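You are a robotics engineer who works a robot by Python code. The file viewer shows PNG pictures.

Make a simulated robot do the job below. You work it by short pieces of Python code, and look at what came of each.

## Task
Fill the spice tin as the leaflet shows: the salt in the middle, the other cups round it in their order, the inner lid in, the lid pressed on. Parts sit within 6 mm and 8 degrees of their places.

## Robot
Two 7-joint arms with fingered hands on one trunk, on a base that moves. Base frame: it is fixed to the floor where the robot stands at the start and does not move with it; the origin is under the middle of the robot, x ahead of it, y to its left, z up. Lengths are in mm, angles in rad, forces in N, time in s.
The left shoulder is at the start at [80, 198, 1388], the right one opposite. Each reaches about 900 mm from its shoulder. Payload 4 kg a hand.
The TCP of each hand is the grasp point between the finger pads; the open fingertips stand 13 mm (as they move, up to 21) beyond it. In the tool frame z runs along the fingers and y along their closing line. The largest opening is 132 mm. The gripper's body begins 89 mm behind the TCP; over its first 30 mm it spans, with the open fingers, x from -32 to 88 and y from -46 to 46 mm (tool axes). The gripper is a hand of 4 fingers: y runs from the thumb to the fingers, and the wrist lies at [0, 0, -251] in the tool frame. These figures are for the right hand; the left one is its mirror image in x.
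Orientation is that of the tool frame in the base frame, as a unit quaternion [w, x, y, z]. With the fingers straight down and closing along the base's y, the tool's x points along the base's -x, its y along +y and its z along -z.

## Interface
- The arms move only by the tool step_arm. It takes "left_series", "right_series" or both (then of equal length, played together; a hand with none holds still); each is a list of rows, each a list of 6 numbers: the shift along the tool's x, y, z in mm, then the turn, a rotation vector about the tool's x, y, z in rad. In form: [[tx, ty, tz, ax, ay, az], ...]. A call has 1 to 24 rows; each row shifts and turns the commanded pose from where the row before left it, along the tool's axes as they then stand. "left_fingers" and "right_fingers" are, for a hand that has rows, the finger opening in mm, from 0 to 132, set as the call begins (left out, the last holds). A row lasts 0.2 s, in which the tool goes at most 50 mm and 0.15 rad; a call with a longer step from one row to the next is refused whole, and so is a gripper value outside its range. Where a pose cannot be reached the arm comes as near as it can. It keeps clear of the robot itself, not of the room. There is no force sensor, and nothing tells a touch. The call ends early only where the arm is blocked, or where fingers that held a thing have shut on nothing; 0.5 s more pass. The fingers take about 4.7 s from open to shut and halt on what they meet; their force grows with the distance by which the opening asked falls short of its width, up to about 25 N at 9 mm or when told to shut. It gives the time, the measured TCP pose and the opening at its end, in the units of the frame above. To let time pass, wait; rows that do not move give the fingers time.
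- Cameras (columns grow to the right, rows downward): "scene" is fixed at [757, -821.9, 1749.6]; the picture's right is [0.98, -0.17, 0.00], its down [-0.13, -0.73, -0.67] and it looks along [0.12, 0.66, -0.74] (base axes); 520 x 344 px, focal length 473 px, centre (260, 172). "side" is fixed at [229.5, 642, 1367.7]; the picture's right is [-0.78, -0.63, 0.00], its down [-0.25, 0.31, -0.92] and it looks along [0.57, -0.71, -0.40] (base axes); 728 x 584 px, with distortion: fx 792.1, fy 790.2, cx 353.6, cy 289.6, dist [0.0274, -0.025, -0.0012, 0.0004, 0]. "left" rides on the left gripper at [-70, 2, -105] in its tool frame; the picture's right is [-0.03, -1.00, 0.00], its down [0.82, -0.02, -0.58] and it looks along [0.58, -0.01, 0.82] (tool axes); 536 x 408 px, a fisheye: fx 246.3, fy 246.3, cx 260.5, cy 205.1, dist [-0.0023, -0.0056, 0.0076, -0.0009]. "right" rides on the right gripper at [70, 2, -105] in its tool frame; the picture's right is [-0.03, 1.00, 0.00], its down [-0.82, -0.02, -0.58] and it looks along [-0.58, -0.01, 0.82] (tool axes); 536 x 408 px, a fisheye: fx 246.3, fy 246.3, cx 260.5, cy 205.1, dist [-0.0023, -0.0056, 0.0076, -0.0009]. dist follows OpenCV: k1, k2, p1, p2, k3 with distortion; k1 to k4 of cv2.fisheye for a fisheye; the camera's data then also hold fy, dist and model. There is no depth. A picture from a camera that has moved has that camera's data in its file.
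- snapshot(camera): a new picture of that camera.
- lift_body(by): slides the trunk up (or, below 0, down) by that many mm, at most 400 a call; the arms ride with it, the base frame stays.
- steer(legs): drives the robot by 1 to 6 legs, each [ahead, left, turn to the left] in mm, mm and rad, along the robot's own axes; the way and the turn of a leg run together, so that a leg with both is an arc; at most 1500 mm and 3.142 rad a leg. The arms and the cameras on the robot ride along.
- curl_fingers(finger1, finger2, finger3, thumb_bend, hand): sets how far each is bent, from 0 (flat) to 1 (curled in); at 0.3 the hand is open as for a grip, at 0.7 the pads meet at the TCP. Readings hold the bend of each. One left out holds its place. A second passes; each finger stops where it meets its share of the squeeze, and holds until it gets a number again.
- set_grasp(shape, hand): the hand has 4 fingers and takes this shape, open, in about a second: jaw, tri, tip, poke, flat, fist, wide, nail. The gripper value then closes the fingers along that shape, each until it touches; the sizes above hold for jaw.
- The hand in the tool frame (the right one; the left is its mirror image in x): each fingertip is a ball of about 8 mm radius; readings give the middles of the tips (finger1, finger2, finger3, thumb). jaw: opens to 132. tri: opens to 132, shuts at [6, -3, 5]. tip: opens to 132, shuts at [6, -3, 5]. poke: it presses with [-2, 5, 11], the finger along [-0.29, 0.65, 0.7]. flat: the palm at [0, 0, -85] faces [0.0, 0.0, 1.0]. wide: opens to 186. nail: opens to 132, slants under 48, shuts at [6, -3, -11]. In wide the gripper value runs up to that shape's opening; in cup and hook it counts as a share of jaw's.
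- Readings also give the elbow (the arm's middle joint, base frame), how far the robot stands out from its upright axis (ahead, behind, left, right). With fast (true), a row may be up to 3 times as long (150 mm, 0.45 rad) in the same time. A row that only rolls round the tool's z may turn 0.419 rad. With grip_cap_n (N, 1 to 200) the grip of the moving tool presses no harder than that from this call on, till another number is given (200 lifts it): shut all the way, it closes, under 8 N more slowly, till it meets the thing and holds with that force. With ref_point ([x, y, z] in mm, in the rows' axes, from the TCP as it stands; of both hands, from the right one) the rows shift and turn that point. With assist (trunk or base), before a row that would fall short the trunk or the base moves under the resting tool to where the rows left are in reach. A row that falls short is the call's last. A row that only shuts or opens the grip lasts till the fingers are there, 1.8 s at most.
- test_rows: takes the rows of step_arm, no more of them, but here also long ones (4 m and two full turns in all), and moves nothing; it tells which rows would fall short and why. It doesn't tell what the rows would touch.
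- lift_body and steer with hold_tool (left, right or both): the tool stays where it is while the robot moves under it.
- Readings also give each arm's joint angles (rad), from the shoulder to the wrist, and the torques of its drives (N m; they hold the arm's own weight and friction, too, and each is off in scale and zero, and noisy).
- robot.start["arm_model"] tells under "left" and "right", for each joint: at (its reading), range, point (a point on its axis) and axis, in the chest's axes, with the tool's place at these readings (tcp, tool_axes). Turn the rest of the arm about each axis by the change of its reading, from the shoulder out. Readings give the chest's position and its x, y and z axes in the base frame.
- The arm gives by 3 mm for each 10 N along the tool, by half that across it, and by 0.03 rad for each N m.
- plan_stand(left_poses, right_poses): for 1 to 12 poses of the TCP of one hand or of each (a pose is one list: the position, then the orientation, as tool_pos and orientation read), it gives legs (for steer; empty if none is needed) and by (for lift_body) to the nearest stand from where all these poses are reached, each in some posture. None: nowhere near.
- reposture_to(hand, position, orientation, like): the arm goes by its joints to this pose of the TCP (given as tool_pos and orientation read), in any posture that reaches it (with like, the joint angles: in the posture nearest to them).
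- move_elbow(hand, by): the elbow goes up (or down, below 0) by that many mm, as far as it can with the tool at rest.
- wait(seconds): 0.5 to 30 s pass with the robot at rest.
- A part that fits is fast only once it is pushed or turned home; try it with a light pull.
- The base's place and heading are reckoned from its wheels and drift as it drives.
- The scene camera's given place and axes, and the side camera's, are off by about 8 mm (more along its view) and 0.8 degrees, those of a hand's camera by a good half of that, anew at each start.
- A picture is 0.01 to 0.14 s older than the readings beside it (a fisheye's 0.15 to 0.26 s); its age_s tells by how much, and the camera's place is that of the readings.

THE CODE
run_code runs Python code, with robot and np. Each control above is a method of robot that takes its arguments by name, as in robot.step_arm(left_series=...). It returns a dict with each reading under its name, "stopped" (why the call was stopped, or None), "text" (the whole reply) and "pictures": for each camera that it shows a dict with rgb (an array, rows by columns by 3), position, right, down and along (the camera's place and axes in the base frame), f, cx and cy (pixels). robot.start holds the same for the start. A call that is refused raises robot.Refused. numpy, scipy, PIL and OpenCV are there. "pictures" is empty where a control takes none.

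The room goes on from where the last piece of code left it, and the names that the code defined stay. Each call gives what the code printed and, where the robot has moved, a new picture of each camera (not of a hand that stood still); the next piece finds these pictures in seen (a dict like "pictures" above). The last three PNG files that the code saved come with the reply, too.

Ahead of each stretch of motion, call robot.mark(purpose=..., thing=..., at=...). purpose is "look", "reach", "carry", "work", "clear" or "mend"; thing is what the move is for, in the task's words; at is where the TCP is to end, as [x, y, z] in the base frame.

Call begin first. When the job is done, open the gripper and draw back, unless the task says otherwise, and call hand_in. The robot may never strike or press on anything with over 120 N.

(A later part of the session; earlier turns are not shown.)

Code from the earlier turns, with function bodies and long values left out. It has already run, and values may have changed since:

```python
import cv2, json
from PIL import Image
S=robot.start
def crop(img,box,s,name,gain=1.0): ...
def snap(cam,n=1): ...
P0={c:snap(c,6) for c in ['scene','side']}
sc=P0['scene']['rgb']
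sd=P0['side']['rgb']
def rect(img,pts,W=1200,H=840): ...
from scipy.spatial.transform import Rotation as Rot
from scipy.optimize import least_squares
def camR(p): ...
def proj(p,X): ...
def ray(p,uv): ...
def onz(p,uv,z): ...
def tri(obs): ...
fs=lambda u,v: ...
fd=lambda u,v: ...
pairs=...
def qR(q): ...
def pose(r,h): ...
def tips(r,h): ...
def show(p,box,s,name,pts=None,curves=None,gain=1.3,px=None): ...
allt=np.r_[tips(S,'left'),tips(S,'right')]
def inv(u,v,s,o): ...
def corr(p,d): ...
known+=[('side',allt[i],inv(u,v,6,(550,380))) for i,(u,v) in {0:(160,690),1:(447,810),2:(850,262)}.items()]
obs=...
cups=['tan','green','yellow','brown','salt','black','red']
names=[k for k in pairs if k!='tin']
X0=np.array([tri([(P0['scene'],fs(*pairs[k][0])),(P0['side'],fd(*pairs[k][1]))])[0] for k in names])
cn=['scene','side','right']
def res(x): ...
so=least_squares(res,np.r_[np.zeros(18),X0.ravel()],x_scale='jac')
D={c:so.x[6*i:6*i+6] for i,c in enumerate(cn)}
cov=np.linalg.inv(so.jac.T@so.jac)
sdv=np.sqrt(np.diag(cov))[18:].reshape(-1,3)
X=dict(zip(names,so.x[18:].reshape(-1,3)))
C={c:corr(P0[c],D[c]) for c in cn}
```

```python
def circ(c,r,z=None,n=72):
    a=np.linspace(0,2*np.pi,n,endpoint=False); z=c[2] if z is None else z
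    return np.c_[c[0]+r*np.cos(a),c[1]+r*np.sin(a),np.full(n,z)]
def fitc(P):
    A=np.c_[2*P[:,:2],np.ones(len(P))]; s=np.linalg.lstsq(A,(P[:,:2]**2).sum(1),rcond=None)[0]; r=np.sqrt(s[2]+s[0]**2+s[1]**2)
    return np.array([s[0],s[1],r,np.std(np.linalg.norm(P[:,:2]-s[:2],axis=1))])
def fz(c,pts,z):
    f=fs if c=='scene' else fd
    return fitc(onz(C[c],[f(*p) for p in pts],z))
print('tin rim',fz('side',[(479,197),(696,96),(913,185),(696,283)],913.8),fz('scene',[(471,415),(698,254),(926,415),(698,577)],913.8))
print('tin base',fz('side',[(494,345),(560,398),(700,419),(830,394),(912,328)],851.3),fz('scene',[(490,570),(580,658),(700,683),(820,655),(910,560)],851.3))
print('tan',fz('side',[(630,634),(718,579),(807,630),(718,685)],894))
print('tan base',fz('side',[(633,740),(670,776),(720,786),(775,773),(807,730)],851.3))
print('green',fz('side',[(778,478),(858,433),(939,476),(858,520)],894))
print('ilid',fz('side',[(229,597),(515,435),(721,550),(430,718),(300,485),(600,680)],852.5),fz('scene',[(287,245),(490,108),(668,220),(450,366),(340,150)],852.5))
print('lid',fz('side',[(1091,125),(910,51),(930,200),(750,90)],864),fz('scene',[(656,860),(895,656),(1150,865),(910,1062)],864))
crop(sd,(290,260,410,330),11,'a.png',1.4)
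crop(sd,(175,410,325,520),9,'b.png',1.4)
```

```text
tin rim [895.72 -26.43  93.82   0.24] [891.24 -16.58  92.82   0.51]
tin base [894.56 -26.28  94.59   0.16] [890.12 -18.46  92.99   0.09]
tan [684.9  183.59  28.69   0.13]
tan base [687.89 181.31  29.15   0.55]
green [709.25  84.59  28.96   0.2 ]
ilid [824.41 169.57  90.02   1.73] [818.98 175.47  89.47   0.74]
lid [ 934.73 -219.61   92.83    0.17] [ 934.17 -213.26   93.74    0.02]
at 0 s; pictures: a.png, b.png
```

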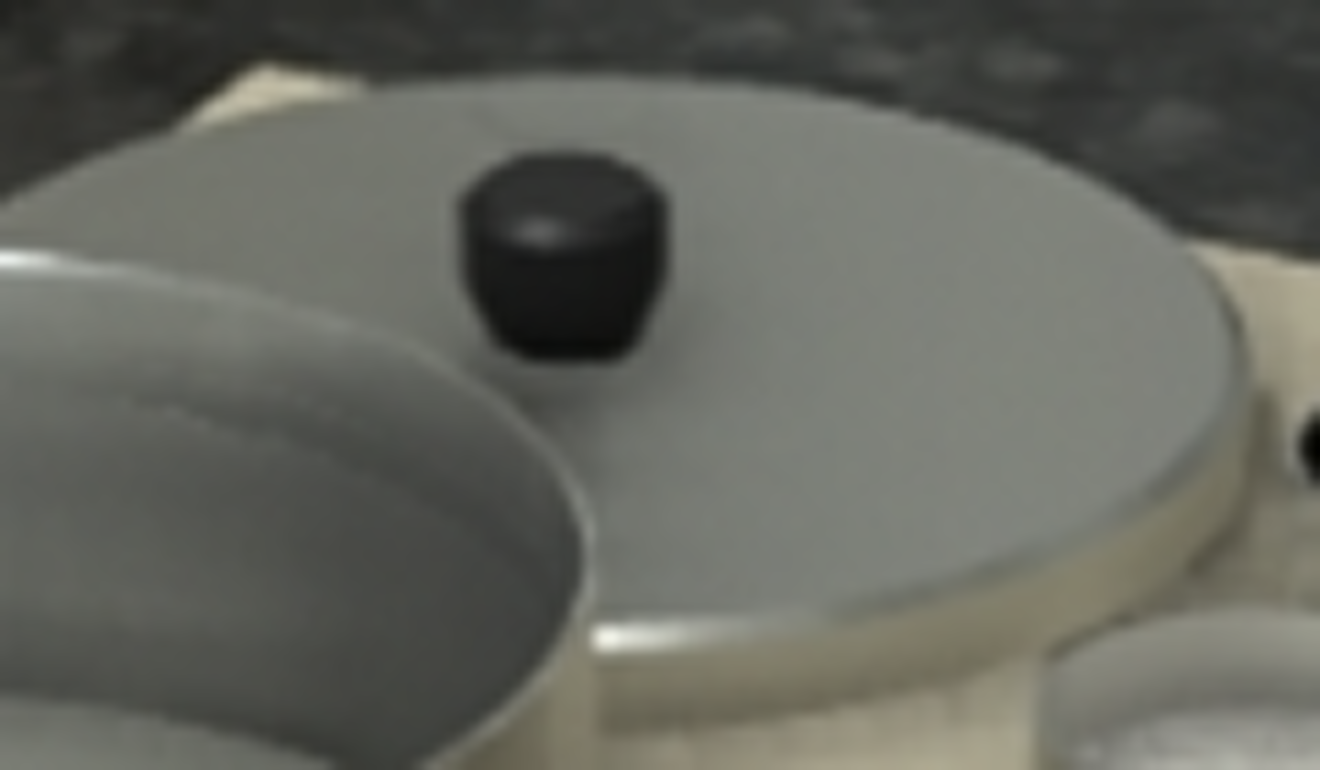

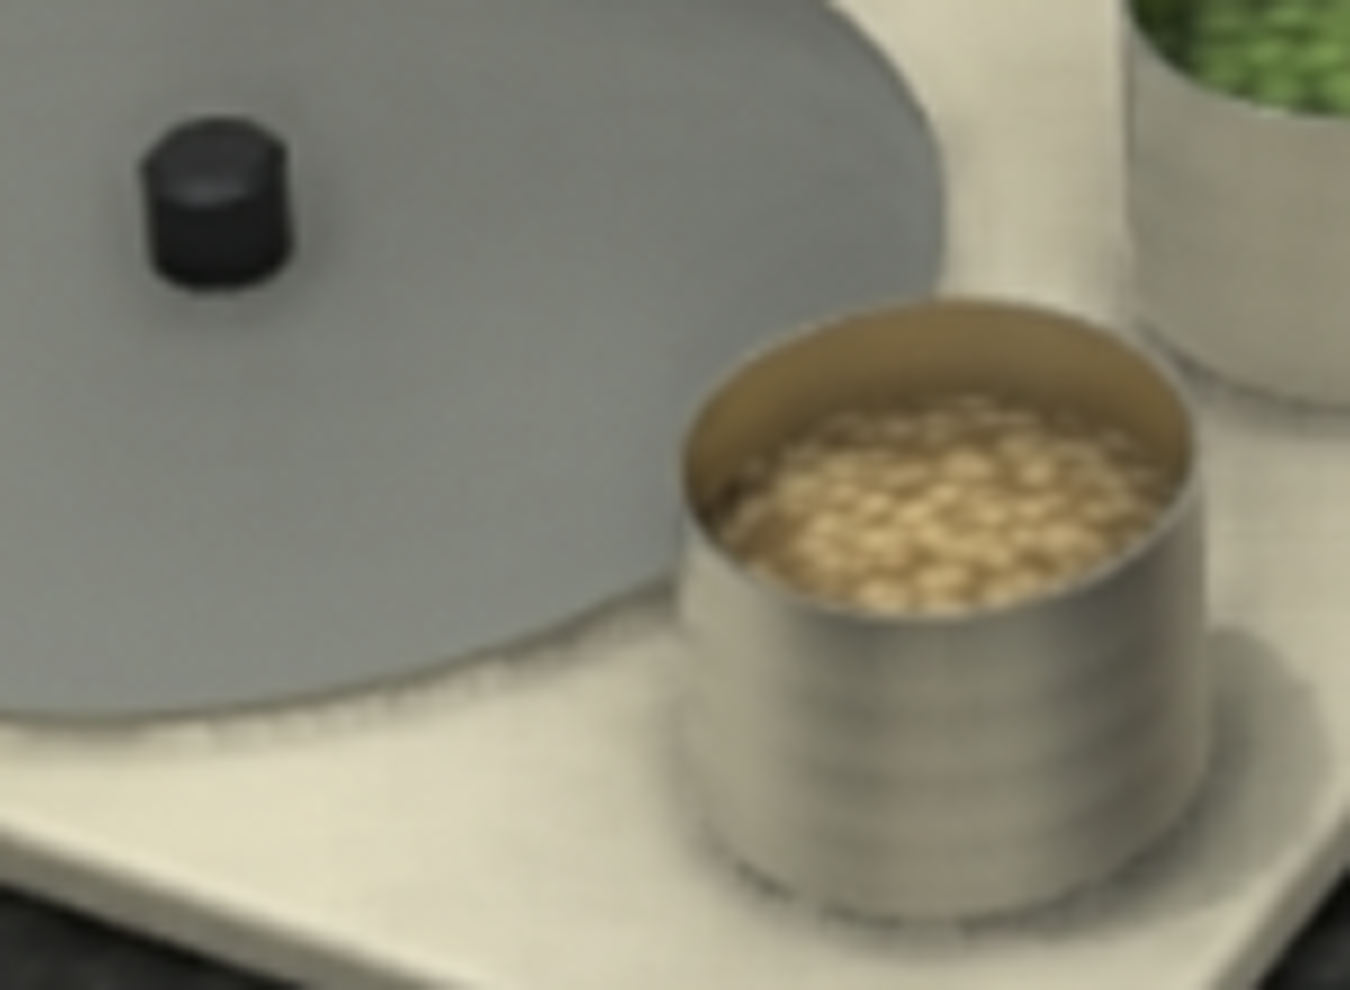

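```python
PL=S['pictures']['left']; PR=C['right']
btn=tri([(C['scene'],(36.5,284)),(PL,(250.5,139)),(PR,(374,13))]); print(btn)
zb=btn[0][2]-10
print('base top outline',onz(PL,[(283,118),(240,122),(225,150),(226,190),(240,213),(330,122),(343,150),(340,190)],zb))
print('base skirt',onz(PL,[(283,106),(240,110),(325,110)],40),onz(C['scene'],[(76,310),(72,340)],40))
ub=X['c_fl']+X['c_fr']-X['c_nl']-X['c_nr']; vb=X['c_nl']+X['c_fl']-X['c_nr']-X['c_fr']
yawb=np.arctan2(-vb[0],vb[1]); print(np.degrees(yawb),np.degrees(np.arctan2(ub[1],ub[0])))
Rb=Rot.from_euler('z',yawb).as_matrix(); T0=np.array([891,-21,0.])
tob=lambda P:(np.array(P)-T0)@Rb
for k in X: print(k,tob(X[k]))
print('counter corner',tob(onz(C['side'],[(497,303),(600,318),(330,552)],845)))
print('right cam: floor line',tob(onz(PR,[(228,164),(300,145),(380,131),(490,115),(205,85),(180,10)],0)))
print('right cam: door bottom',tob(onz(PR,[(228,164),(300,145),(380,131),(490,115),(205,85),(180,10)],100)))
print('kettle',tob(onz(C['scene'],[(225,66),(198,60),(252,60)],845)))
print('leaflet',[tob(tri([(C['scene'],inv(*a,5,(320,75))),(C['side'],inv(*b,5,(110,75)))])[0]) for a,b in [((401,42),(35,262)),((557,1258),(1142,748))]])
print('side cam',tob(C['side']['position']),'scene cam',tob(C['scene']['position']),'robot',tob([0,0,0]))
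crop(PL['rgb'],(0,0,536,408),2.5,'a.png',1.8)
crop(PR['rgb'],(0,0,536,408),2.5,'b.png',1.8);
```

```text
(array([148.71, 115.85, 275.61]), [2.2, 1.6, 3.7])
base top outline [[ 227.15    4.74  265.61]
 [ 208.76  151.53  265.61]
 [ 102.35  207.24  265.61]
 [ -69.46  211.31  265.61]
 [-182.82  157.89  265.61]
 [ 224.19 -162.33  265.61]
 [ 120.38 -228.93  265.61]
 [ -55.6  -250.74  265.61]]
base skirt [[ 221.22  -14.56   40.  ]
 [ 198.33  168.91   40.  ]
 [ 216.59 -200.38   40.  ]] [[215.52 118.49  40.  ]
 [209.07  -0.14  40.  ]]
13.105689262798228 12.989411036298797
tan [-154.43  246.64  894.06]
green [-153.1   144.58  894.04]
yellow [-149.73   70.41  894.02]
brown [-138.84  -10.55  894.03]
salt [-155.52  -80.05  894.07]
black [-155.17 -162.65  894.06]
red [-155.28 -243.9   894.06]
iknob [-25.45 203.28 868.53]
knob [  -2.14 -198.42  886.61]
c_nl [-197.71  300.9   851.28]
c_fl [ 99.57 300.09 851.4 ]
c_nr [-197.26 -296.79  851.32]
c_fr [  99.11 -297.18  851.41]
counter corner [[-219.49 -300.08  845.  ]
 [-371.16 -315.48  845.  ]
 [-232.21  290.17  845.  ]]
right cam: floor line [[-144.69 -381.47    0.  ]
 [-153.39  -19.76    0.  ]
 [-144.87  395.36    0.  ]
 [-151.39 1229.78    0.  ]
 [-545.53 -359.91    0.  ]
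 [-913.42 -359.64    0.  ]]
right cam: door bottom [[-187.76 -355.55  100.  ]
 [-195.66  -27.02  100.  ]
 [-187.92  350.04  100.  ]
 [-193.84 1107.94  100.  ]
 [-551.84 -335.97  100.  ]
 [-885.99 -335.72  100.  ]]
kettle [[102.7  456.94 845.  ]
 [ 34.09 523.71 845.  ]
 [194.96 451.71 845.  ]]
leaflet [array([ 315.77, -103.58, 1103.38]), array([ 164.56, -521.21,  843.04])]
side cam [-494.29  791.91 1367.25] scene cam [-306.09 -749.45 1748.74] robot [-863.03  222.49    0.  ]
at 0 s; pictures: a.png, b.png
```

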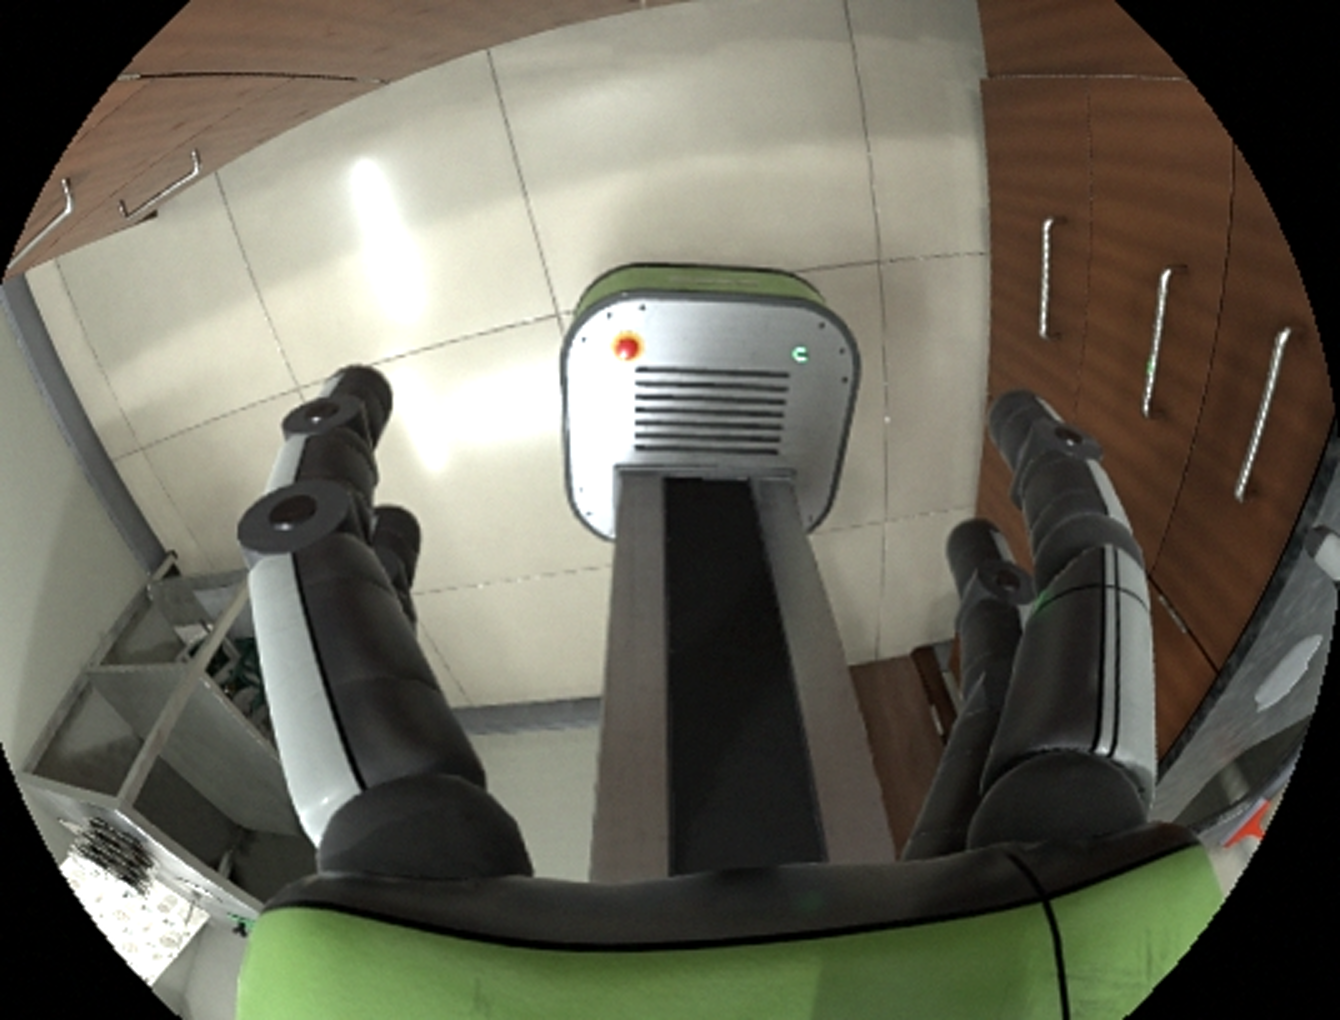

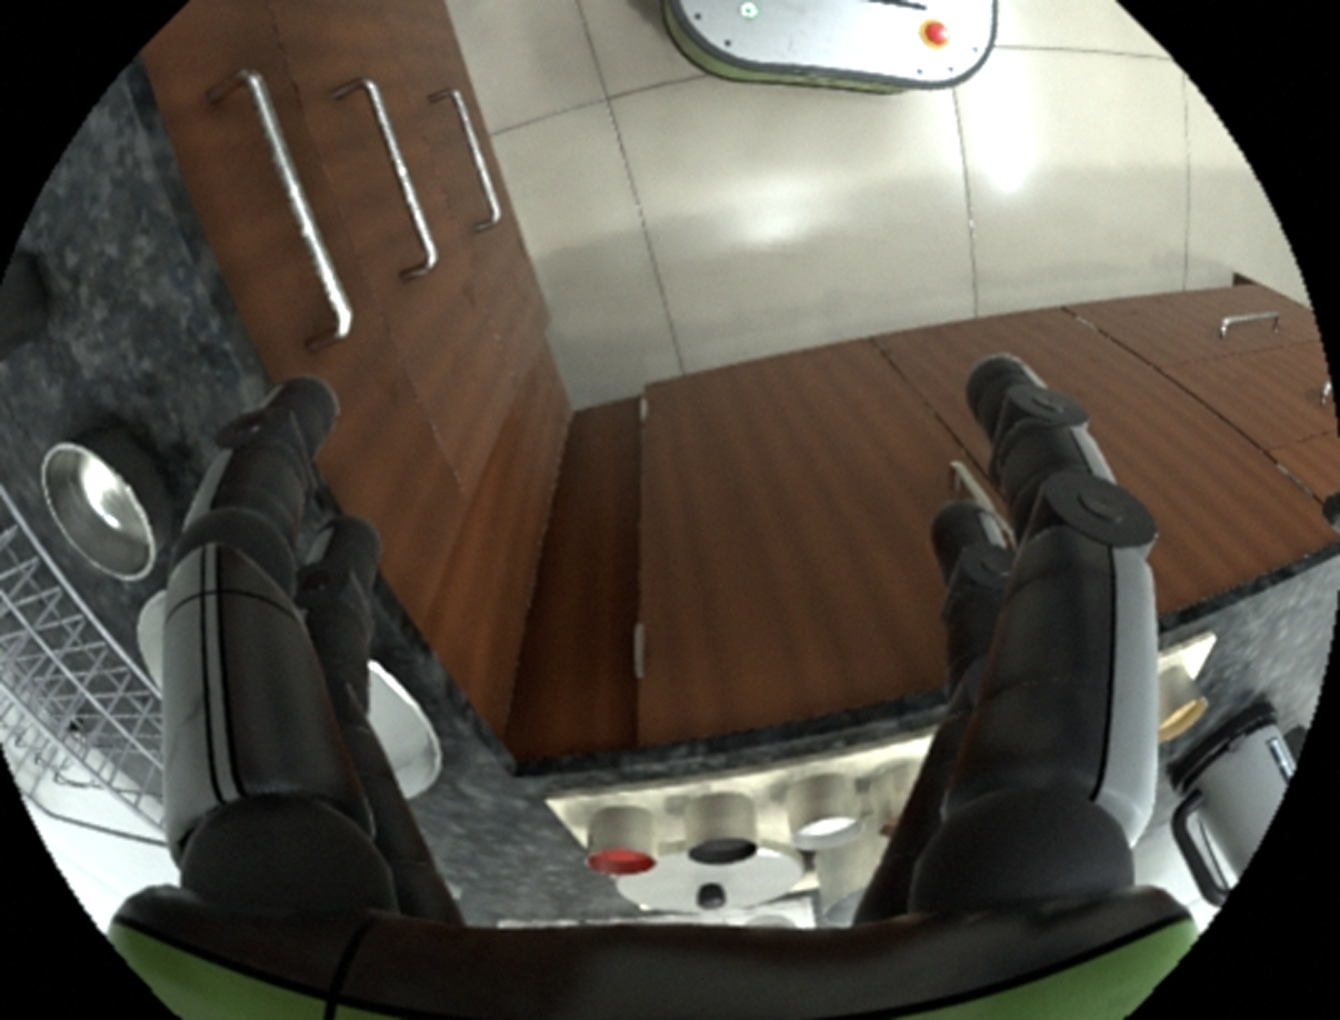

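```python
AM=S['arm_model']
def fk(h,q):
    m=AM[h]; R=np.eye(3); t=np.zeros(3); pts=[]
    for i in range(7):
        a=np.array(m['axis'][i]); a=a/np.linalg.norm(a); p=np.array(m['point'][i]); Ri=Rot.from_rotvec(a*(q[i]-m['at'][i])).as_matrix()
        pts.append(R@p+t); t=t+R@(p-Ri@p); R=R@Ri
    return R@np.array(m['tcp'])+t,R@np.array(m['tool_axes']).T,np.array(pts)
def ik(h,p,R,q0,chest):
    rg=np.array(AM[h]['range']); q0=np.clip(q0,rg[:,0]+1e-3,rg[:,1]-1e-3)
    def f(q):
        P,Q,_=fk(h,q); return np.r_[P+chest-p,300*Rot.from_matrix(Q@R.T).as_rotvec(),0.3*(q-q0)]
    s=least_squares(f,q0,bounds=(rg[:,0],rg[:,1])); return s.x,np.linalg.norm(s.fun[:6])
def down(az,tilt=0):
    "tool x (right camera side) points to azimuth az (deg); tilt>0 lowers the +x side"
    a=np.radians(az); x=np.array([np.cos(a),np.sin(a),0]); z=np.array([0,0,-1.]); R=np.c_[x,np.cross(z,x),z]
    return R@Rot.from_euler('y',-np.radians(tilt)).as_matrix()
chest=np.array([332,0,1388.]); q0=np.array(AM['right']['at'])
slots={'brown':-60,'tan':-120,'black':180,'green':120,'red':60,'yellow':0}
for k,a in slots.items():
    az=(a+13.1)%360; R=down(az)
    for z in (900,985):
        p=T0+R[:,0]*43+[0,0,z]; qq=q0.copy(); qq[6]=np.radians(180-az)+0.5
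        print(k,az,z,*ik('right',p,R,qq,chest))
for k in cups+['iknob','knob']:
    for dz in (5,90): print(k,*ik('right',X[k]+[0,0,dz],down(193),q0,chest))
ql=np.array(AM['left']['at'])
for p in ([60,430,700],[80,440,760],[100,400,700]):
  for az in (180,225,270):
    q,e=ik('left',np.array(p),down(az),ql,np.array([2,0,1388.])); print(p,az,q,e,fk('left',q)[2][[2,3,4,5]].ravel())
```

```text
brown 313.1 900 [-0.28  0.43  0.45  0.79  2.45  2.06 -1.17] 0.0018422912726485244
brown 313.1 985 [-0.28  0.41  0.6   0.88  2.22  2.42 -1.4 ] 0.0013811264551136723
tan 253.1 900 [-0.28  0.21  0.59  0.95  2.38  2.18 -0.19] 0.0012328842194482704
tan 253.1 985 [-0.28  0.2   0.75  1.01  2.11  2.56 -0.45] 0.0009303708332637665
black 193.1 900 [-0.36  0.13  0.63  1.02  2.35  2.22  0.92] 0.0011080014284304827
black 193.1 985 [-0.36  0.12  0.79  1.07  2.06  2.62  0.63] 0.0008225697966097284
green 133.1 900 [-0.43  0.26  0.55  0.93  2.39  2.16  2.07] 0.0013760999120837033
green 133.1 985 [-0.43  0.25  0.7   1.    2.12  2.54  1.8 ] 0.0010654978778506332
red 73.1 900 [-0.4   0.73 -0.21  1.26  2.35  2.24  3.  ] 18.959110708262138
red 73.1 985 [-0.42  0.46  0.55  0.86  2.24  2.39  2.95] 0.001549580037493085
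yellow 13.1 900 [-0.21  0.71 -0.21  1.46  1.85  2.86  3.  ] 166.01953958266347
yellow 13.1 985 [-0.23  0.81 -0.21  1.43  1.83  2.86  3.  ] 142.6215077606719
tan [-0.95  0.15  0.57  1.06  2.34  2.24  1.49] 0.0014129602536849624
tan [-0.95  0.18  0.66  1.18  1.99  2.7   1.14] 0.0012433822080066188
green [-0.76 -0.1   0.69  1.26  2.27  2.34  1.23] 0.0011226388490205538
green [-0.76 -0.1   0.86  1.31  1.85  2.86  0.81] 0.000801222036572151
yellow [-0.58 -0.22  0.74  1.34  2.25  2.37  1.04] 0.0009910645250164071
yellow [-0.58 -0.25  0.98  1.34  1.85  2.86  0.63] 0.0005691885937853485
brown [-0.37 -0.27  0.78  1.35  2.26  2.37  0.83] 0.0008462438913234936
brown [-0.37 -0.32  1.04  1.33  1.88  2.82  0.45] 0.0004101494792306412
salt [-0.18 -0.35  0.82  1.39  2.25  2.37  0.64] 0.0007240982789078443
salt [-0.18 -0.43  1.12  1.35  1.91  2.79  0.29] 0.00024862289955008486
black [ 0.05 -0.32  0.84  1.32  2.27  2.34  0.43] 0.0006054356258780083
black [ 0.05 -0.39  1.14  1.28  1.97  2.73  0.12] 0.00021898865287484732
red [ 0.25 -0.21  0.83  1.21  2.3   2.31  0.25] 0.0005974718354639759
red [ 0.25 -0.27  1.11  1.17  2.02  2.67 -0.03] 0.0003513701197861839
iknob [-0.73  0.6   0.27  0.67  2.55  1.87  1.48] 0.0030351608206464755
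iknob [-0.73  0.54  0.43  0.82  2.34  2.24  1.27] 0.0020395316575632003
knob [0.03 0.4  0.46 0.8  2.46 2.04 0.63] 0.0017364836470817183
knob [0.03 0.37 0.63 0.88 2.24 2.39 0.41] 0.0012766126683577753
[60, 430, 700] 180 [ 1.4  -0.87  1.63  0.03  2.71  0.88 -3.  ] 54.000614230004565 [  57.04   71.66 -108.37   80.98  211.67 -204.95   88.61  255.76 -298.95  113.71  402.13 -443.85]
[60, 430, 700] 225 [ 1.66 -0.59  0.67  1.16  2.72  1.47 -2.87] 0.0016818504333196169 [  86.99  104.73 -139.22   82.7   154.07 -303.69   75.53  234.49 -369.4    57.96  430.   -436.6 ]
[60, 430, 700] 270 [ 1.66 -0.58  0.64  1.19  2.71  1.48 -2.09] 0.001406374998005318 [  86.8   106.87 -140.64   82.81  152.87 -306.08   75.59  233.86 -371.09   57.97  429.94 -436.6 ]
[80, 440, 760] 180 [ 1.3  -1.04  1.66  0.38  2.66  1.13 -3.  ] 61.022127455058325 [  39.74   58.6   -85.09   73.86  180.78 -200.89   90.84  241.36 -283.83  137.84  409.76 -395.56]
[80, 440, 760] 225 [ 1.57 -0.69  0.79  1.31  2.63  1.69 -2.87] 0.0014985829175657782 [  78.96   91.4  -129.59   78.93  144.32 -293.     78.67  235.11 -343.94   77.96  440.   -376.6 ]
[80, 440, 760] 270 [ 1.57 -0.66  0.74  1.35  2.62  1.71 -2.1 ] 0.0012701139905073203 [  78.95   94.52 -132.09   78.93  143.2  -296.81   78.67  234.64 -346.58   77.97  439.94 -376.6 ]
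[100, 400, 700] 180 [ 1.31 -0.91  1.66  0.03  2.8   0.89 -3.  ] 30.07003411757276 [  44.15   69.42 -102.27   80.47  204.79 -201.56   91.69  246.23 -296.4   129.52  386.92 -444.13]
[100, 400, 700] 225 [ 1.48 -0.68  0.67  1.23  2.72  1.45 -2.68] 0.001676654363323946 [  68.64   92.49 -130.11   72.04  126.79 -298.38   79.58  205.9  -365.63   97.96  399.99 -436.6 ]
[100, 400, 700] 270 [ 1.48 -0.67  0.64  1.26  2.72  1.46 -1.9 ] 0.001393148912470478 [  68.83   94.56 -131.78   71.92  125.58 -300.69   79.52  205.25 -367.27   97.97  399.93 -436.6 ]
at 0 s; pictures: none, as the robot has not moved
```

```python
robot.mark(purpose='reach',thing='salt cup',at=[758,-134,901])
r=robot.curl_fingers(finger1=0.48,thumb_bend=0.48,finger2=1.0,finger3=1.0,hand='right')
print(r['text'])
```

```text
time_s: 2.0
left_tool_pos: [379.6, 85.1, 988.0]
left_orientation: [-0.001, 0.0, 1.0, -0.001]
left_grip_width: 132.0
left_shape: jaw
left_bend: [0.3, 0.3, 0.3, 0.3]
left_fingertips: [[-17.9, 74.6, 5.1], [18.6, 74.3, 5.0], [18.0, -74.6, 5.0], [-18.2, -73.8, 5.3]]
left_joint angles: [-0.36, -0.637, 1.271, 1.389, 1.97, 2.724, -2.382]
left_joint torques: [1.33, 4.14, 14.65, 3.79, -0.25, 0.0, -0.07]
left_elbow: [105.1, 188.5, 1139.1]
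right_tool_pos: [379.3, -257.2, 987.7]
right_orientation: [0.0, 0.0, 1.0, 0.0]
right_grip_width: 73.4
right_shape: fingers
right_bend: [0.48, 0.71, 0.71, 0.48]
right_fingertips: [[18.0, 44.5, 4.9], [-17.9, 5.6, 4.6], [-17.7, -5.6, 4.6], [17.8, -44.3, 5.2]]
right_joint angles: [0.197, -0.67, 1.234, 1.475, 1.916, 2.786, 0.148]
right_joint torques: [-1.23, 5.25, 10.1, 5.35, -0.14, 0.06, 0.02]
right_elbow: [98.2, -200.5, 1133.0]
trunk travel left (down, up): [-797.0, 43.0]
robot x, y, heading: [-2.4, -1.0, -0.001]
stands out: [474.0, 275.0, 304.0, 330.0]
chest position: [1.8, -0.1, 1388.0]
chest axes: [[1.0, 0.0, -0.0011], [0.0, 1.0, 0.0003], [0.0011, -0.0003, 1.0]]
at 2 s; pictures: scene, right, side
```

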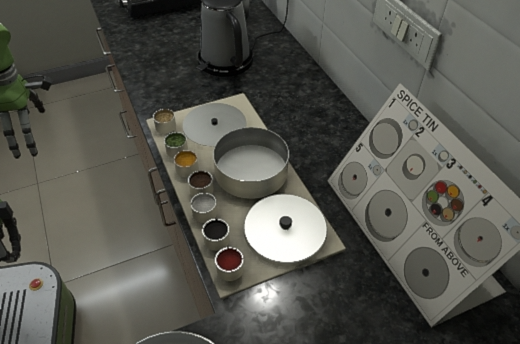

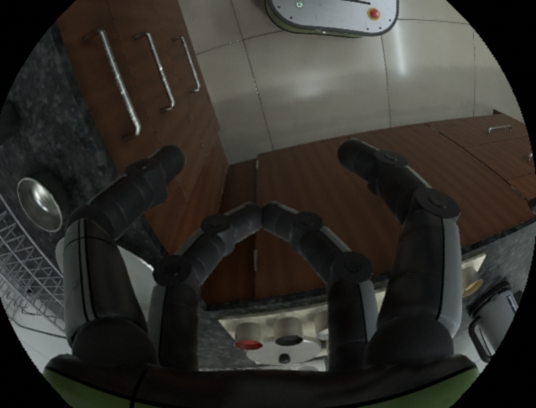

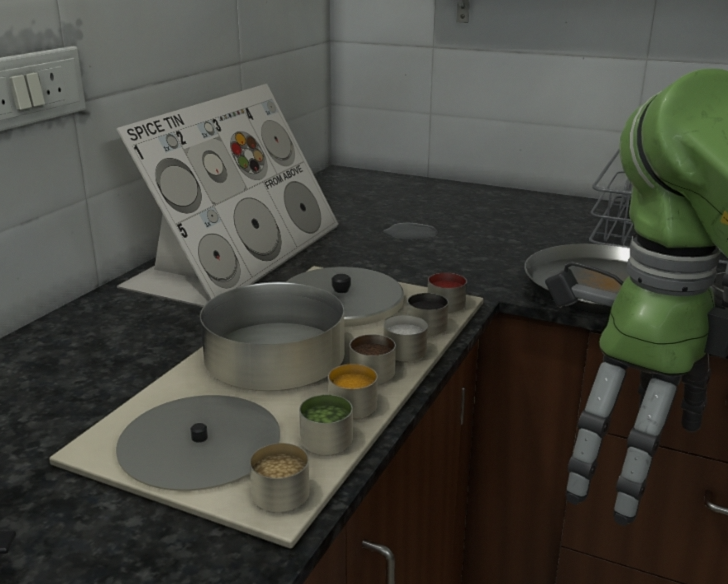

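```python
r1=r
ph=snap('right',6)
camT={'position':np.array([70,2,-105.]),'f':246.3,'fy':246.3,'cx':260.5,'cy':205.1,'dist':ph['dist'],'model':'fisheye'}
p,R=pose(r,'right'); 
print((ph['position']-p)@R, camR(ph)@R)
p,R=pose(S,'right'); np.set_printoptions(precision=4); print((PR['position']-p)@R,(P0['right']['position']-p)@R, camR(P0['right'])@R); np.set_printoptions(precision=2)
camT['right'],camT['down'],camT['along']=camR(P0['right'])@R
def gam(p,g=0.5): q=dict(p); q['rgb']=255*(np.asarray(p['rgb'],np.float32)/255)**g; return q
q=dict(camT); q['rgb']=ph['rgb']
show(gam(q),(50,120,480,400),3,'a.png',np.array(r['right_fingertips']),gain=1.4)
q['rgb']=P0['right']['rgb']
show(gam(q),(50,120,480,400),3,'b.png',np.array(S['right_fingertips']),gain=1.4);
```

```text
[  69.     1.9 -105.8] [[-0.03  1.   -0.  ]
 [-0.82 -0.02 -0.58]
 [-0.58 -0.01  0.82]]
[  64.8043    1.0313 -103.7045] [  69.3889    2.6    -105.639 ] [[-0.0233  0.9997 -0.0009]
 [-0.8183 -0.0196 -0.5744]
 [-0.5743 -0.0126  0.8185]]
at 2 s; pictures: a.png, b.png
```

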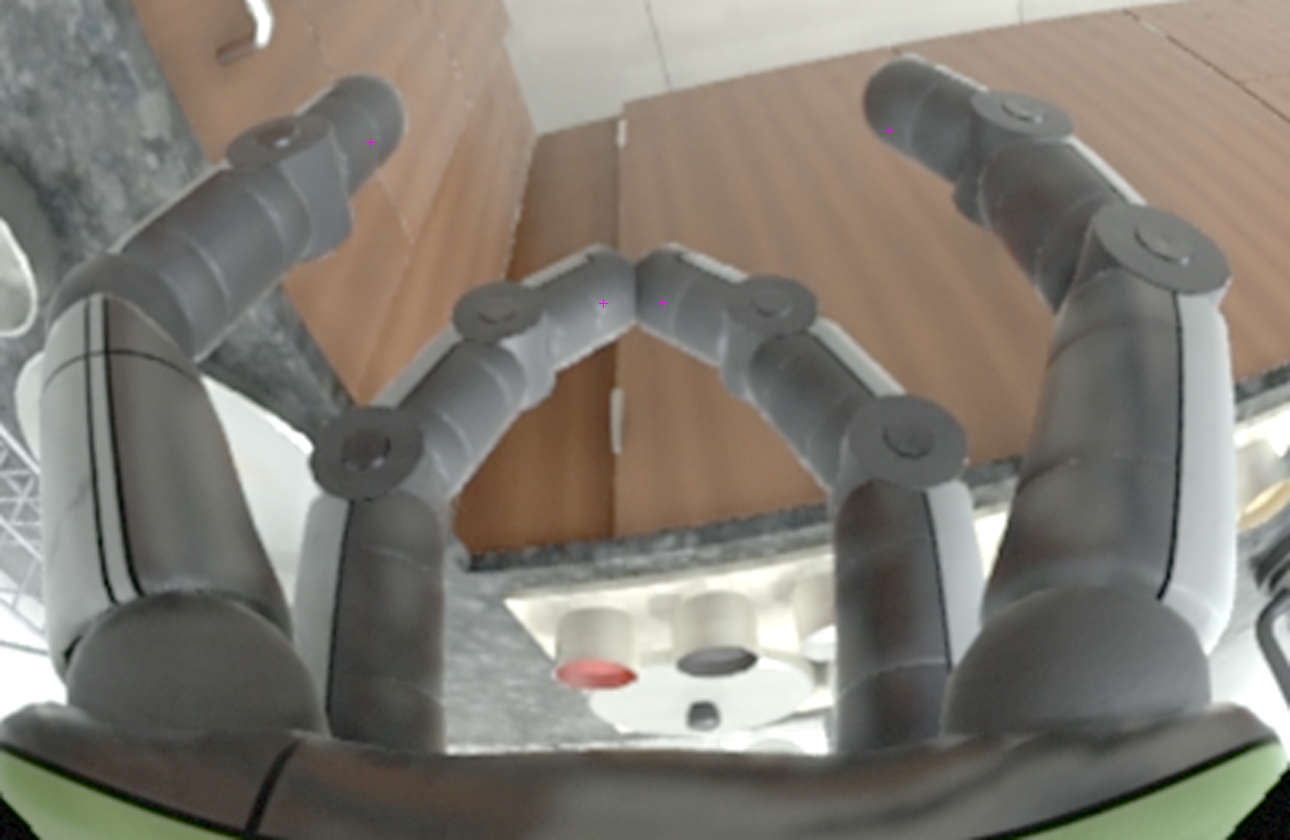

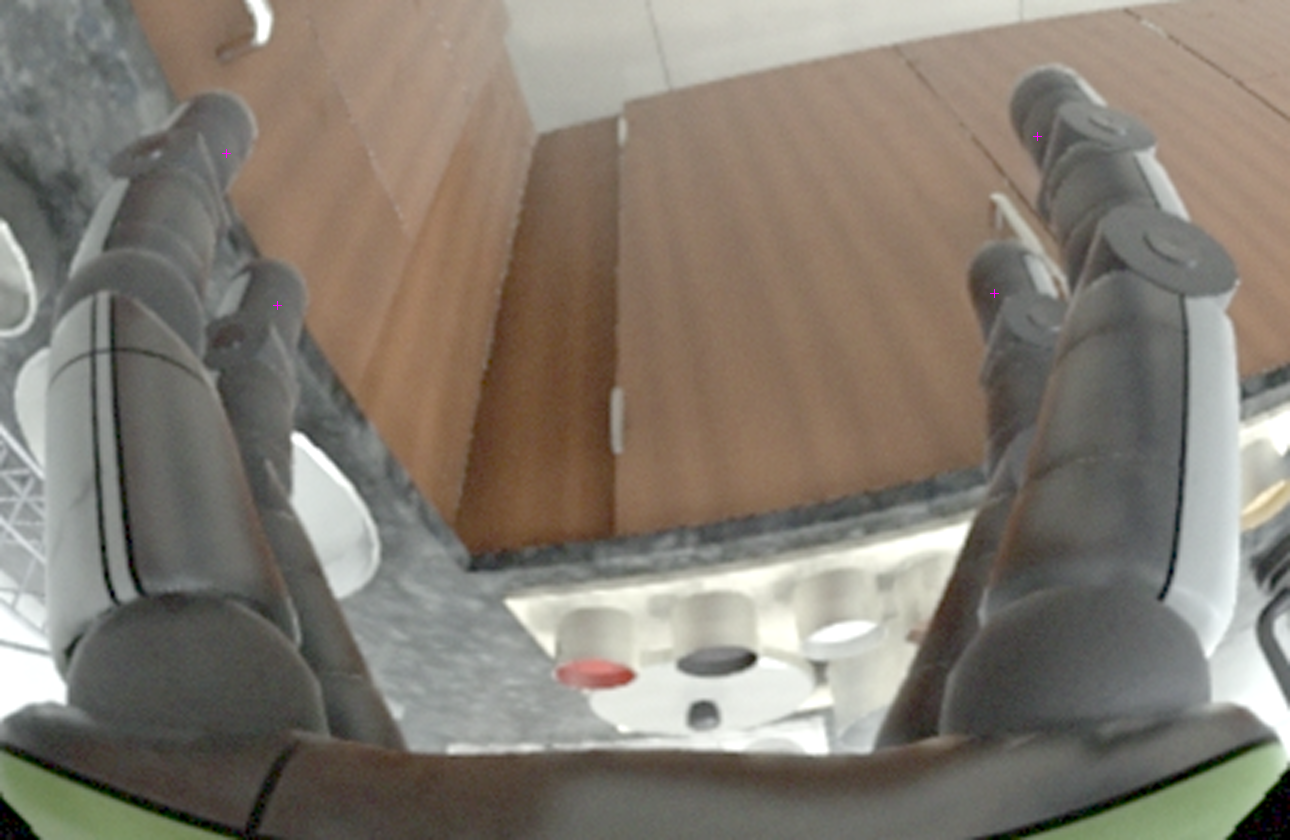

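```python
ia=lambda u,v:inv(u,v,3,(50,120))
tipobs=[(np.array(t),ia(*uv)) for t,uv in [((18,-44.4,5),(358,121)),((18,44.4,5),(909,103)),((-18,-5.6,4.6),(603,283)),((-18,5.6,4.6),(669,282)),((18,-74,5),(216,131)),((18,74,5),(1049,107)),((-18,-74,5),(273,294)),((-18,74,5),(1003,276))]]
def f(d):
    c=corr(camT,d); return np.r_[np.concatenate([(proj(c,t)[0]-uv)/1.0 for t,uv in tipobs]),d[:3]/4,d[3:]/0.006]
s=least_squares(f,np.zeros(6),x_scale='jac'); print(s.x[:3],np.degrees(s.x[3:]),s.fun)
cT=corr(camT,s.x); print(cT['position'])
def onx(c,uv,x):
    d=ray(c,uv)[0]; return c['position']+d*(x-c['position'][0])/d[0]
for n,uv,x in [('f1 DIP',(1020,112),27),('f1 PIP',(1160,243),28),('th DIP',(281,138),27),('f2 DIP',(768,303),-9),('f2 PIP',(908,437),-8),('f3 DIP',(496,310),-9),('f3 PIP',(366,448),-8),('open DIP',(1105,124),27),('open PIP',(1168,247),28),('open f2 DIP',(1040,318),-9),
  ('DIP edge',(971,105),26.5),('DIP edge',(1071,125),26.5),('PIP edge',(1091,232),27.5),('PIP edge',(1229,272),27.5)]:
    print(n,onx(cT,ia(*uv),x))
```

```text
[-0.75  3.06  4.99] [ 0.23  0.01 -0.31] [ 1.71 -1.19 -2.7  -0.03  1.03  1.32 -0.61  1.16 -0.12  0.07  0.73  0.62 -1.18 -0.83  1.14 -0.88 -0.19  0.77  1.25  0.67  0.04 -0.9 ]
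[  64.65    1.13 -102.67]
f1 DIP [ 27.    53.71 -17.43]
f1 PIP [ 28.    54.85 -50.86]
th DIP [ 27.   -46.27 -20.28]
f2 DIP [ -9.    20.98 -12.37]
f2 PIP [ -8.    35.55 -42.66]
f3 DIP [ -9.   -22.38 -12.49]
f3 PIP [ -8.   -36.07 -42.54]
open DIP [ 27.    67.15 -20.01]
open PIP [ 28.    55.5  -51.61]
open f2 DIP [ -9.    67.21 -19.28]
DIP edge [ 26.5   47.22 -14.58]
DIP edge [ 26.5   61.2  -19.88]
PIP edge [ 27.5   47.29 -47.89]
PIP edge [ 27.5   62.18 -55.67]
at 2 s; pictures: none, as the robot has not moved
```

```python
from scipy.spatial.transform import Slerp
last=r1
def path(p0,R0,wps,vmax=40,wmax=0.13,rad=30,rot_span=(0,1),nmin=2,rollmax=0.3):
    P=[np.array(p0,float)]+[np.array(w[0],float) for w in wps]; R1=wps[-1][1]
    pts=[P[0]]
    for i in range(1,len(P)-1):
        a=P[i-1]-P[i]; b=P[i+1]-P[i]; la,lb=np.linalg.norm(a),np.linalg.norm(b)
        rr=min(rad,la*0.5,lb*0.5); A=P[i]+a/la*rr; B=P[i]+b/lb*rr
        pts+=[(1-t)**2*A+2*t*(1-t)*P[i]+t*t*B for t in np.linspace(0,1,12)]
    pts.append(P[-1]); pts=np.array(pts); s=np.r_[0,np.cumsum(np.linalg.norm(np.diff(pts,axis=0),axis=1))]+np.arange(len(pts))*1e-9
    rv=Rot.from_matrix(R0.T@R1).as_rotvec()
    for n in range(nmin,200):
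        t=(np.arange(n)+0.5)/n; w=np.minimum(1,np.minimum(t,1-t)/0.25+0.08); u=np.cumsum(w)/w.sum()
        Q=np.array([np.interp(u*s[-1],s,pts[:,k]) for k in range(3)]).T
        ur=np.clip((u-rot_span[0])/(rot_span[1]-rot_span[0]),0,1)
        rows=[];pp,RR=P[0],R0
        for q,a in zip(Q,ur):
            Rn=R0@Rot.from_rotvec(rv*a).as_matrix()
            rows.append(np.r_[RR.T@(q-pp),Rot.from_matrix(RR.T@Rn).as_rotvec()]); pp,RR=q,Rn
        rows=np.array(rows)
        if np.linalg.norm(rows[:,:3],axis=1).max()<=vmax and np.linalg.norm(rows[:,3:],axis=1).max()<=wmax: return rows
def brief(r,h='right'):
    p,R=pose(r,h); print('t',r['time_s'],'stop',r['stopped'],'pos',p,'az %.1f'%(np.degrees(np.arctan2(R[1,0],R[0,0]))%360),'lean',np.degrees(R[:2,2]),'q',r[h+'_joint angles'],'chest z',r['chest position'][2]); print('   tips',r[h+'_fingertips'],r[h+'_bend'])
def go(wps,h='right',test=False,extra=None,**kw):
    global last
    p,R=pose(last,h); rows=path(p,R,wps,**kw)
    if test:
        if len(rows)>24: rows=path(p,R,wps,**{**kw,'vmax':100,'wmax':0.35})
        print(len(rows),robot.test_rows(**{h+'_series':rows.tolist()})['text']); return
    for i in range(0,len(rows),24):
        last=robot.step_arm(**{h+'_series':rows[i:i+24].tolist()},**(extra or {}))
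        if last['stopped']: print(last['text']); break
    print('rows',len(rows)); brief(last,h); return last
def curl(**kw):
    global last
    last=robot.curl_fingers(hand='right',**kw); brief(last); return last
LW=[([300,350,920],None),([80,440,800],down(270))]
go(LW,'left',test=True,vmax=48,rad=120)
```

```text
16 every row is in reach
left fingertips at the last pose, as now bent (base frame): [[5.0, 459.0, 794.0], [5.0, 423.0, 794.0], [153.0, 423.0, 794.0], [153.0, 459.0, 794.0]]
at 2 s; pictures: scene, side
```

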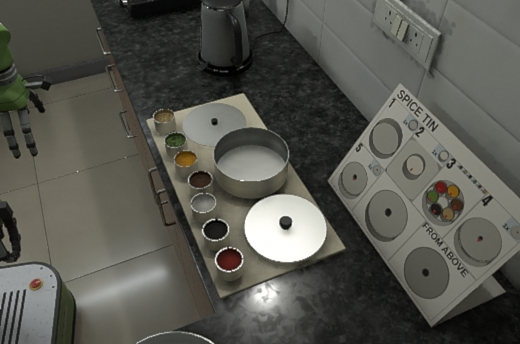

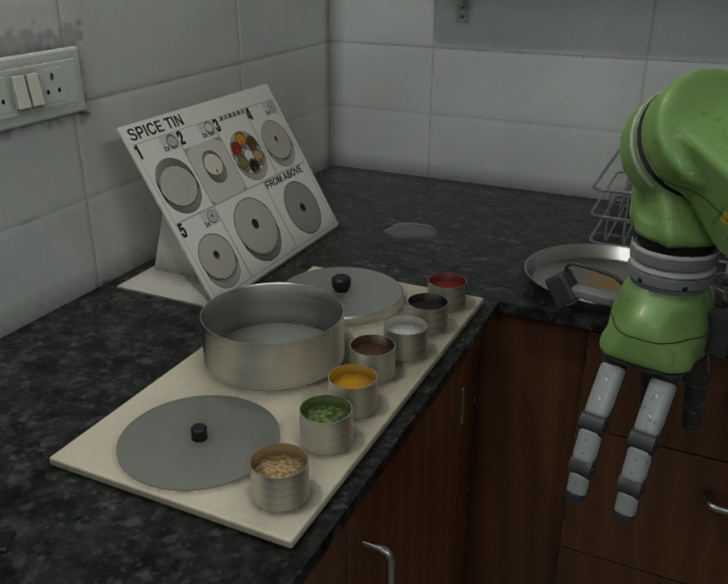

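```python
LW=[([290,360,920],None),([30,440,800],down(270))]
go(LW,'left',test=True,vmax=48,rad=120)
robot.mark(purpose='clear',thing='spice tin',at=[30,440,800])
go(LW,'left',vmax=48,rad=120)
if not last['stopped']:
    robot.mark(purpose='reach',thing='salt cup',at=[709,-257,987])
    last=robot.steer(legs=[[330,0,0]]); print(last['text'])
```

```text
16 left hand would fall short: row 6 (row 6: the arm would meet the robot's body; short by 46.0 mm and 0.122 rad; another posture of the arm reaches the last pose; with assist the robot looks for a place from which the rows are in reach)
left fingertips at the last pose, as now bent (base frame): [[-45.0, 459.0, 794.0], [-45.0, 423.0, 794.0], [103.0, 423.0, 794.0], [103.0, 459.0, 794.0]]
rows 16
t 4.3 stop None pos [334.8 225.6 955.5] az 203.8 lean [-0.02  0.11] q [0.113, -0.815, 1.107, 1.677, 2.091, 2.583, -2.32] chest z 1388.0
   tips [[-17.9, 74.6, 5.1], [18.6, 74.3, 5.0], [18.0, -74.6, 5.0], [-18.2, -73.8, 5.3]] [0.3, 0.3, 0.3, 0.3]
time_s: 7.3
left_tool_pos: [667.5, 226.7, 955.5]
left_orientation: [-0.002, -0.208, 0.978, 0.001]
left_grip_width: 132.0
left_shape: jaw
left_bend: [0.3, 0.3, 0.3, 0.3]
left_fingertips: [[-17.9, 74.6, 5.1], [18.6, 74.3, 5.0], [18.0, -74.6, 5.0], [-18.2, -73.8, 5.3]]
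left_joint angles: [0.115, -0.817, 1.108, 1.677, 2.091, 2.583, -2.321]
left_joint torques: [1.44, 1.43, 12.39, 4.04, -0.24, 0.01, -0.06]
left_elbow: [371.3, 195.1, 1124.3]
right_tool_pos: [712.7, -256.7, 986.8]
right_orientation: [-0.002, -0.002, 1.0, 0.0]
right_grip_width: 73.4
right_shape: fingers
right_bend: [0.48, 0.71, 0.71, 0.48]
right_fingertips: [[18.0, 44.5, 4.9], [-17.9, 5.6, 4.6], [-17.7, -5.6, 4.6], [17.8, -44.3, 5.2]]
right_joint angles: [0.195, -0.67, 1.232, 1.477, 1.916, 2.786, 0.15]
right_joint torques: [-1.25, 4.25, 10.21, 5.58, -0.16, 0.1, -0.01]
right_elbow: [427.9, -202.3, 1136.2]
trunk travel left (down, up): [-797.0, 43.0]
robot x, y, heading: [334.9, 0.0, 0.0]
stands out: [433.0, 275.0, 314.0, 330.0]
chest position: [334.4, -0.3, 1387.2]
chest axes: [[1.0, 0.0029, -0.0021], [-0.0029, 1.0, 0.0001], [0.0021, -0.0001, 1.0]]
at 7 s; pictures: scene, right, left, side
```

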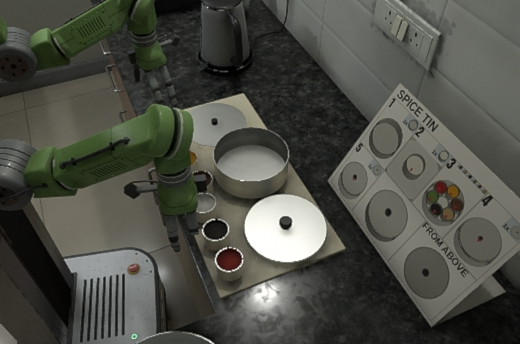

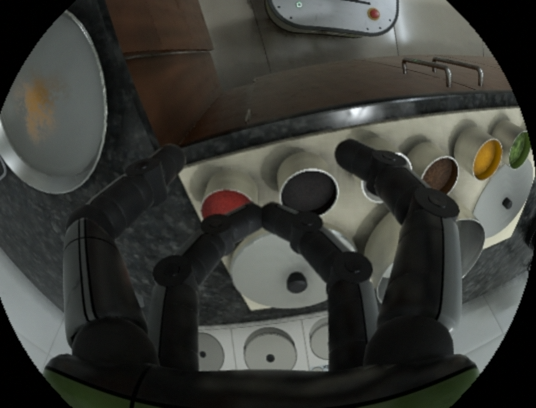

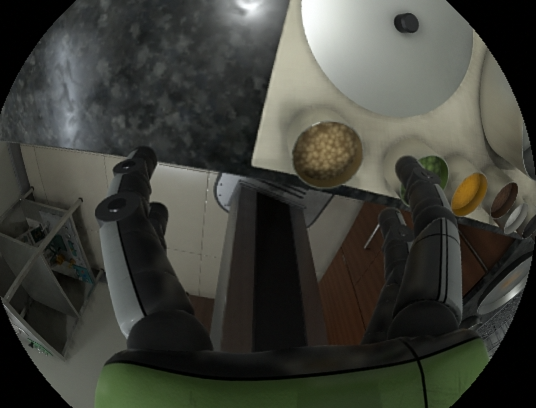

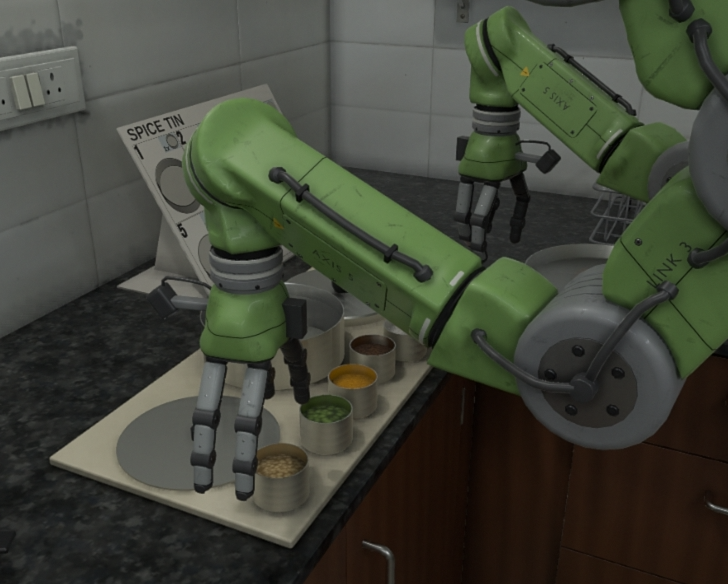

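```python
V=[]
def view(tag,cams=('right','side','scene'),n=4):
    v={'tag':tag,'r':last}
    for c in cams: v[c]=snap(c,n)
    V.append(v); return v
v=view('after drive',('right','left','side','scene'))
def go(wps,h='right',test=False,extra=None,**kw):
    global last
    p,R=pose(last,h); rows=path(p,R,wps,**kw)
    tr=rows if len(rows)<=24 else path(p,R,wps,**{**kw,'vmax':200,'wmax':1,'nmin':24})
    t=robot.test_rows(**{h+'_series':tr.tolist()})['text']
    if test: print(len(rows),t); return
    if not t.startswith('every row'): raise RuntimeError(t)
    for i in range(0,len(rows),24):
        last=robot.step_arm(**{h+'_series':rows[i:i+24].tolist()},**(extra or {}))
        if last['stopped'] or 'short' in last['text'] or 'blocked' in last['text']: brief(last,h); raise RuntimeError(last['text'])
    brief(last,h); e=pose(last,h)[0]-np.array(wps[-1][0]); print('   rows',len(rows),'err',e)
    if np.linalg.norm(e)>8: raise RuntimeError('off target')
    return last
LW=[([670,450,960],None),([400,580,930],None),([380,560,820],down(270))]
go(LW,'left',test=True,vmax=48,rad=110)
```

```text
16 every row is in reach
left fingertips at the last pose, as now bent (base frame): [[305.0, 579.0, 813.0], [305.0, 543.0, 813.0], [453.0, 543.0, 814.0], [453.0, 579.0, 814.0]]
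at 7 s; pictures: scene, side
```

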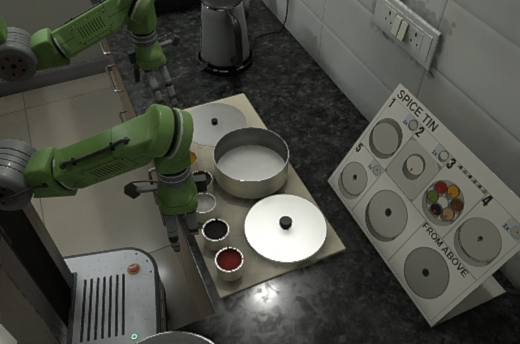

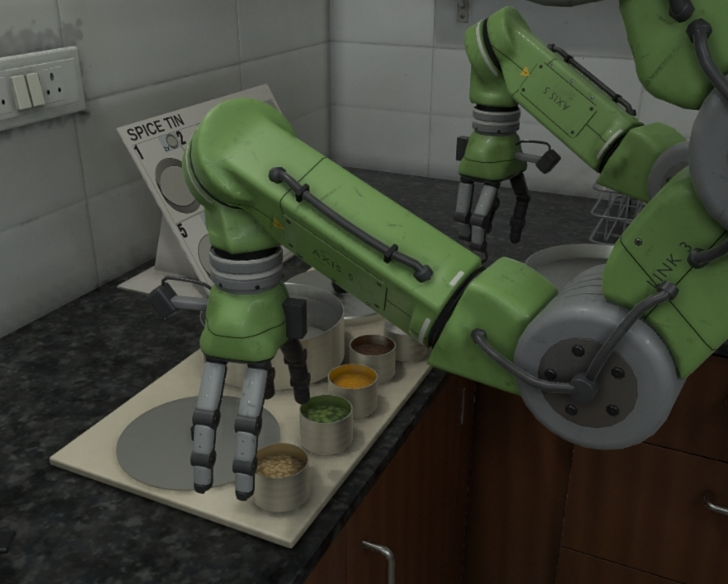

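```python
robot.mark(purpose='clear',thing='spice tin',at=[380,560,820])
go(LW,'left',vmax=48,rad=110)
bend=lambda y:0.3+(74-y)/165
R=down(283.1); tgt=np.r_[X['salt'][:2],945]-18*R[:,0]
robot.mark(purpose='reach',thing='salt cup',at=tgt.tolist())
curl(finger2=bend(50),finger3=bend(50))
v=view('start right open')
go([(tgt,R)],wmax=0.148)
v=view('over salt')
show(gam(v['right'],0.7),(0,0,536,408),2.5,'a.png',gain=1.2);
```

```text
t 8.4 stop stopped in row 2 (left hand): the arm was blocked (arm near the robot's body); the commanded pose is now the measured one pos [664.8 228.2 956.1] az 204.0 lean [-0.14  0.09] q [0.115, -0.812, 1.103, 1.686, 2.068, 2.609, -2.344] chest z 1385.1
   tips [[-17.9, 74.6, 5.1], [18.6, 74.3, 5.0], [18.0, -74.6, 5.0], [-18.2, -73.8, 5.3]] [0.3, 0.3, 0.3, 0.3]
Traceback (most recent call last):
  File "code15", line 3, in <module>
    go(LW,'left',vmax=48,rad=110)
    ~~^^^^^^^^^^^^^^^^^^^^^^^^^^^
  File "code14", line 17, in go
    if last['stopped'] or 'short' in last['text'] or 'blocked' in last['text']: brief(last,h); raise RuntimeError(last['text'])
                                                                                               ^^^^^^^^^^^^^^^^^^^^^^^^^^^^^^^^
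RuntimeError: time_s: 8.4
left_tool_pos: [664.8, 228.2, 956.1]
left_orientation: [-0.001, -0.208, 0.978, 0.001]
left_grip_width: 132.0
left_shape: jaw
left_bend: [0.3, 0.3, 0.3, 0.3]
left_fingertips: [[-17.9, 74.6, 5.1], [18.6, 74.3, 5.0], [18.0, -74.6, 5.0], [-18.2, -73.8, 5.3]]
left_joint angles: [0.115, -0.812, 1.103, 1.686, 2.068, 2.609, -2.344]
left_joint torques: [1.89, 2.04, 11.87, 4.4, -0.16, -0.05, -0.06]
left_elbow: [368.6, 191.0, 1119.0]
right_tool_pos: [710.7, -256.1, 986.9]
right_orientation: [-0.001, -0.002, 1.0, 0.0]
right_grip_width: 73.4
right_shape: fingers
right_bend: [0.48, 0.71, 0.71, 0.48]
right_fingertips: [[18.0, 44.5, 4.9], [-17.9, 5.6, 4.6], [-17.7, -5.6, 4.6], [17.8, -44.3, 5.2]]
right_joint angles: [0.195, -0.675, 1.244, 1.471, 1.911, 2.791, 0.143]
right_joint torques: [-0.96, 4.98, 9.75, 5.37, -0.05, 0.1, 0.03]
right_elbow: [427.9, -202.3, 1136.2]
left joints allow a turn about the tool's z of: [0.0, -5.585]
trunk travel left (down, up): [-795.0, 45.0]
robot x, y, heading: [334.8, 0.0, 0.0]
stands out: [431.0, 275.0, 314.0, 330.0]
chest position: [333.4, 0.4, 1385.1]
chest axes: [[1.0, 0.0029, -0.0008], [-0.0029, 1.0, 0.0001], [0.0008, -0.0001, 1.0]]
stopped in row 2 (left hand): the arm was blocked (arm near the robot's body); the commanded pose is now the measured one
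at 8 s; pictures: scene, side
```

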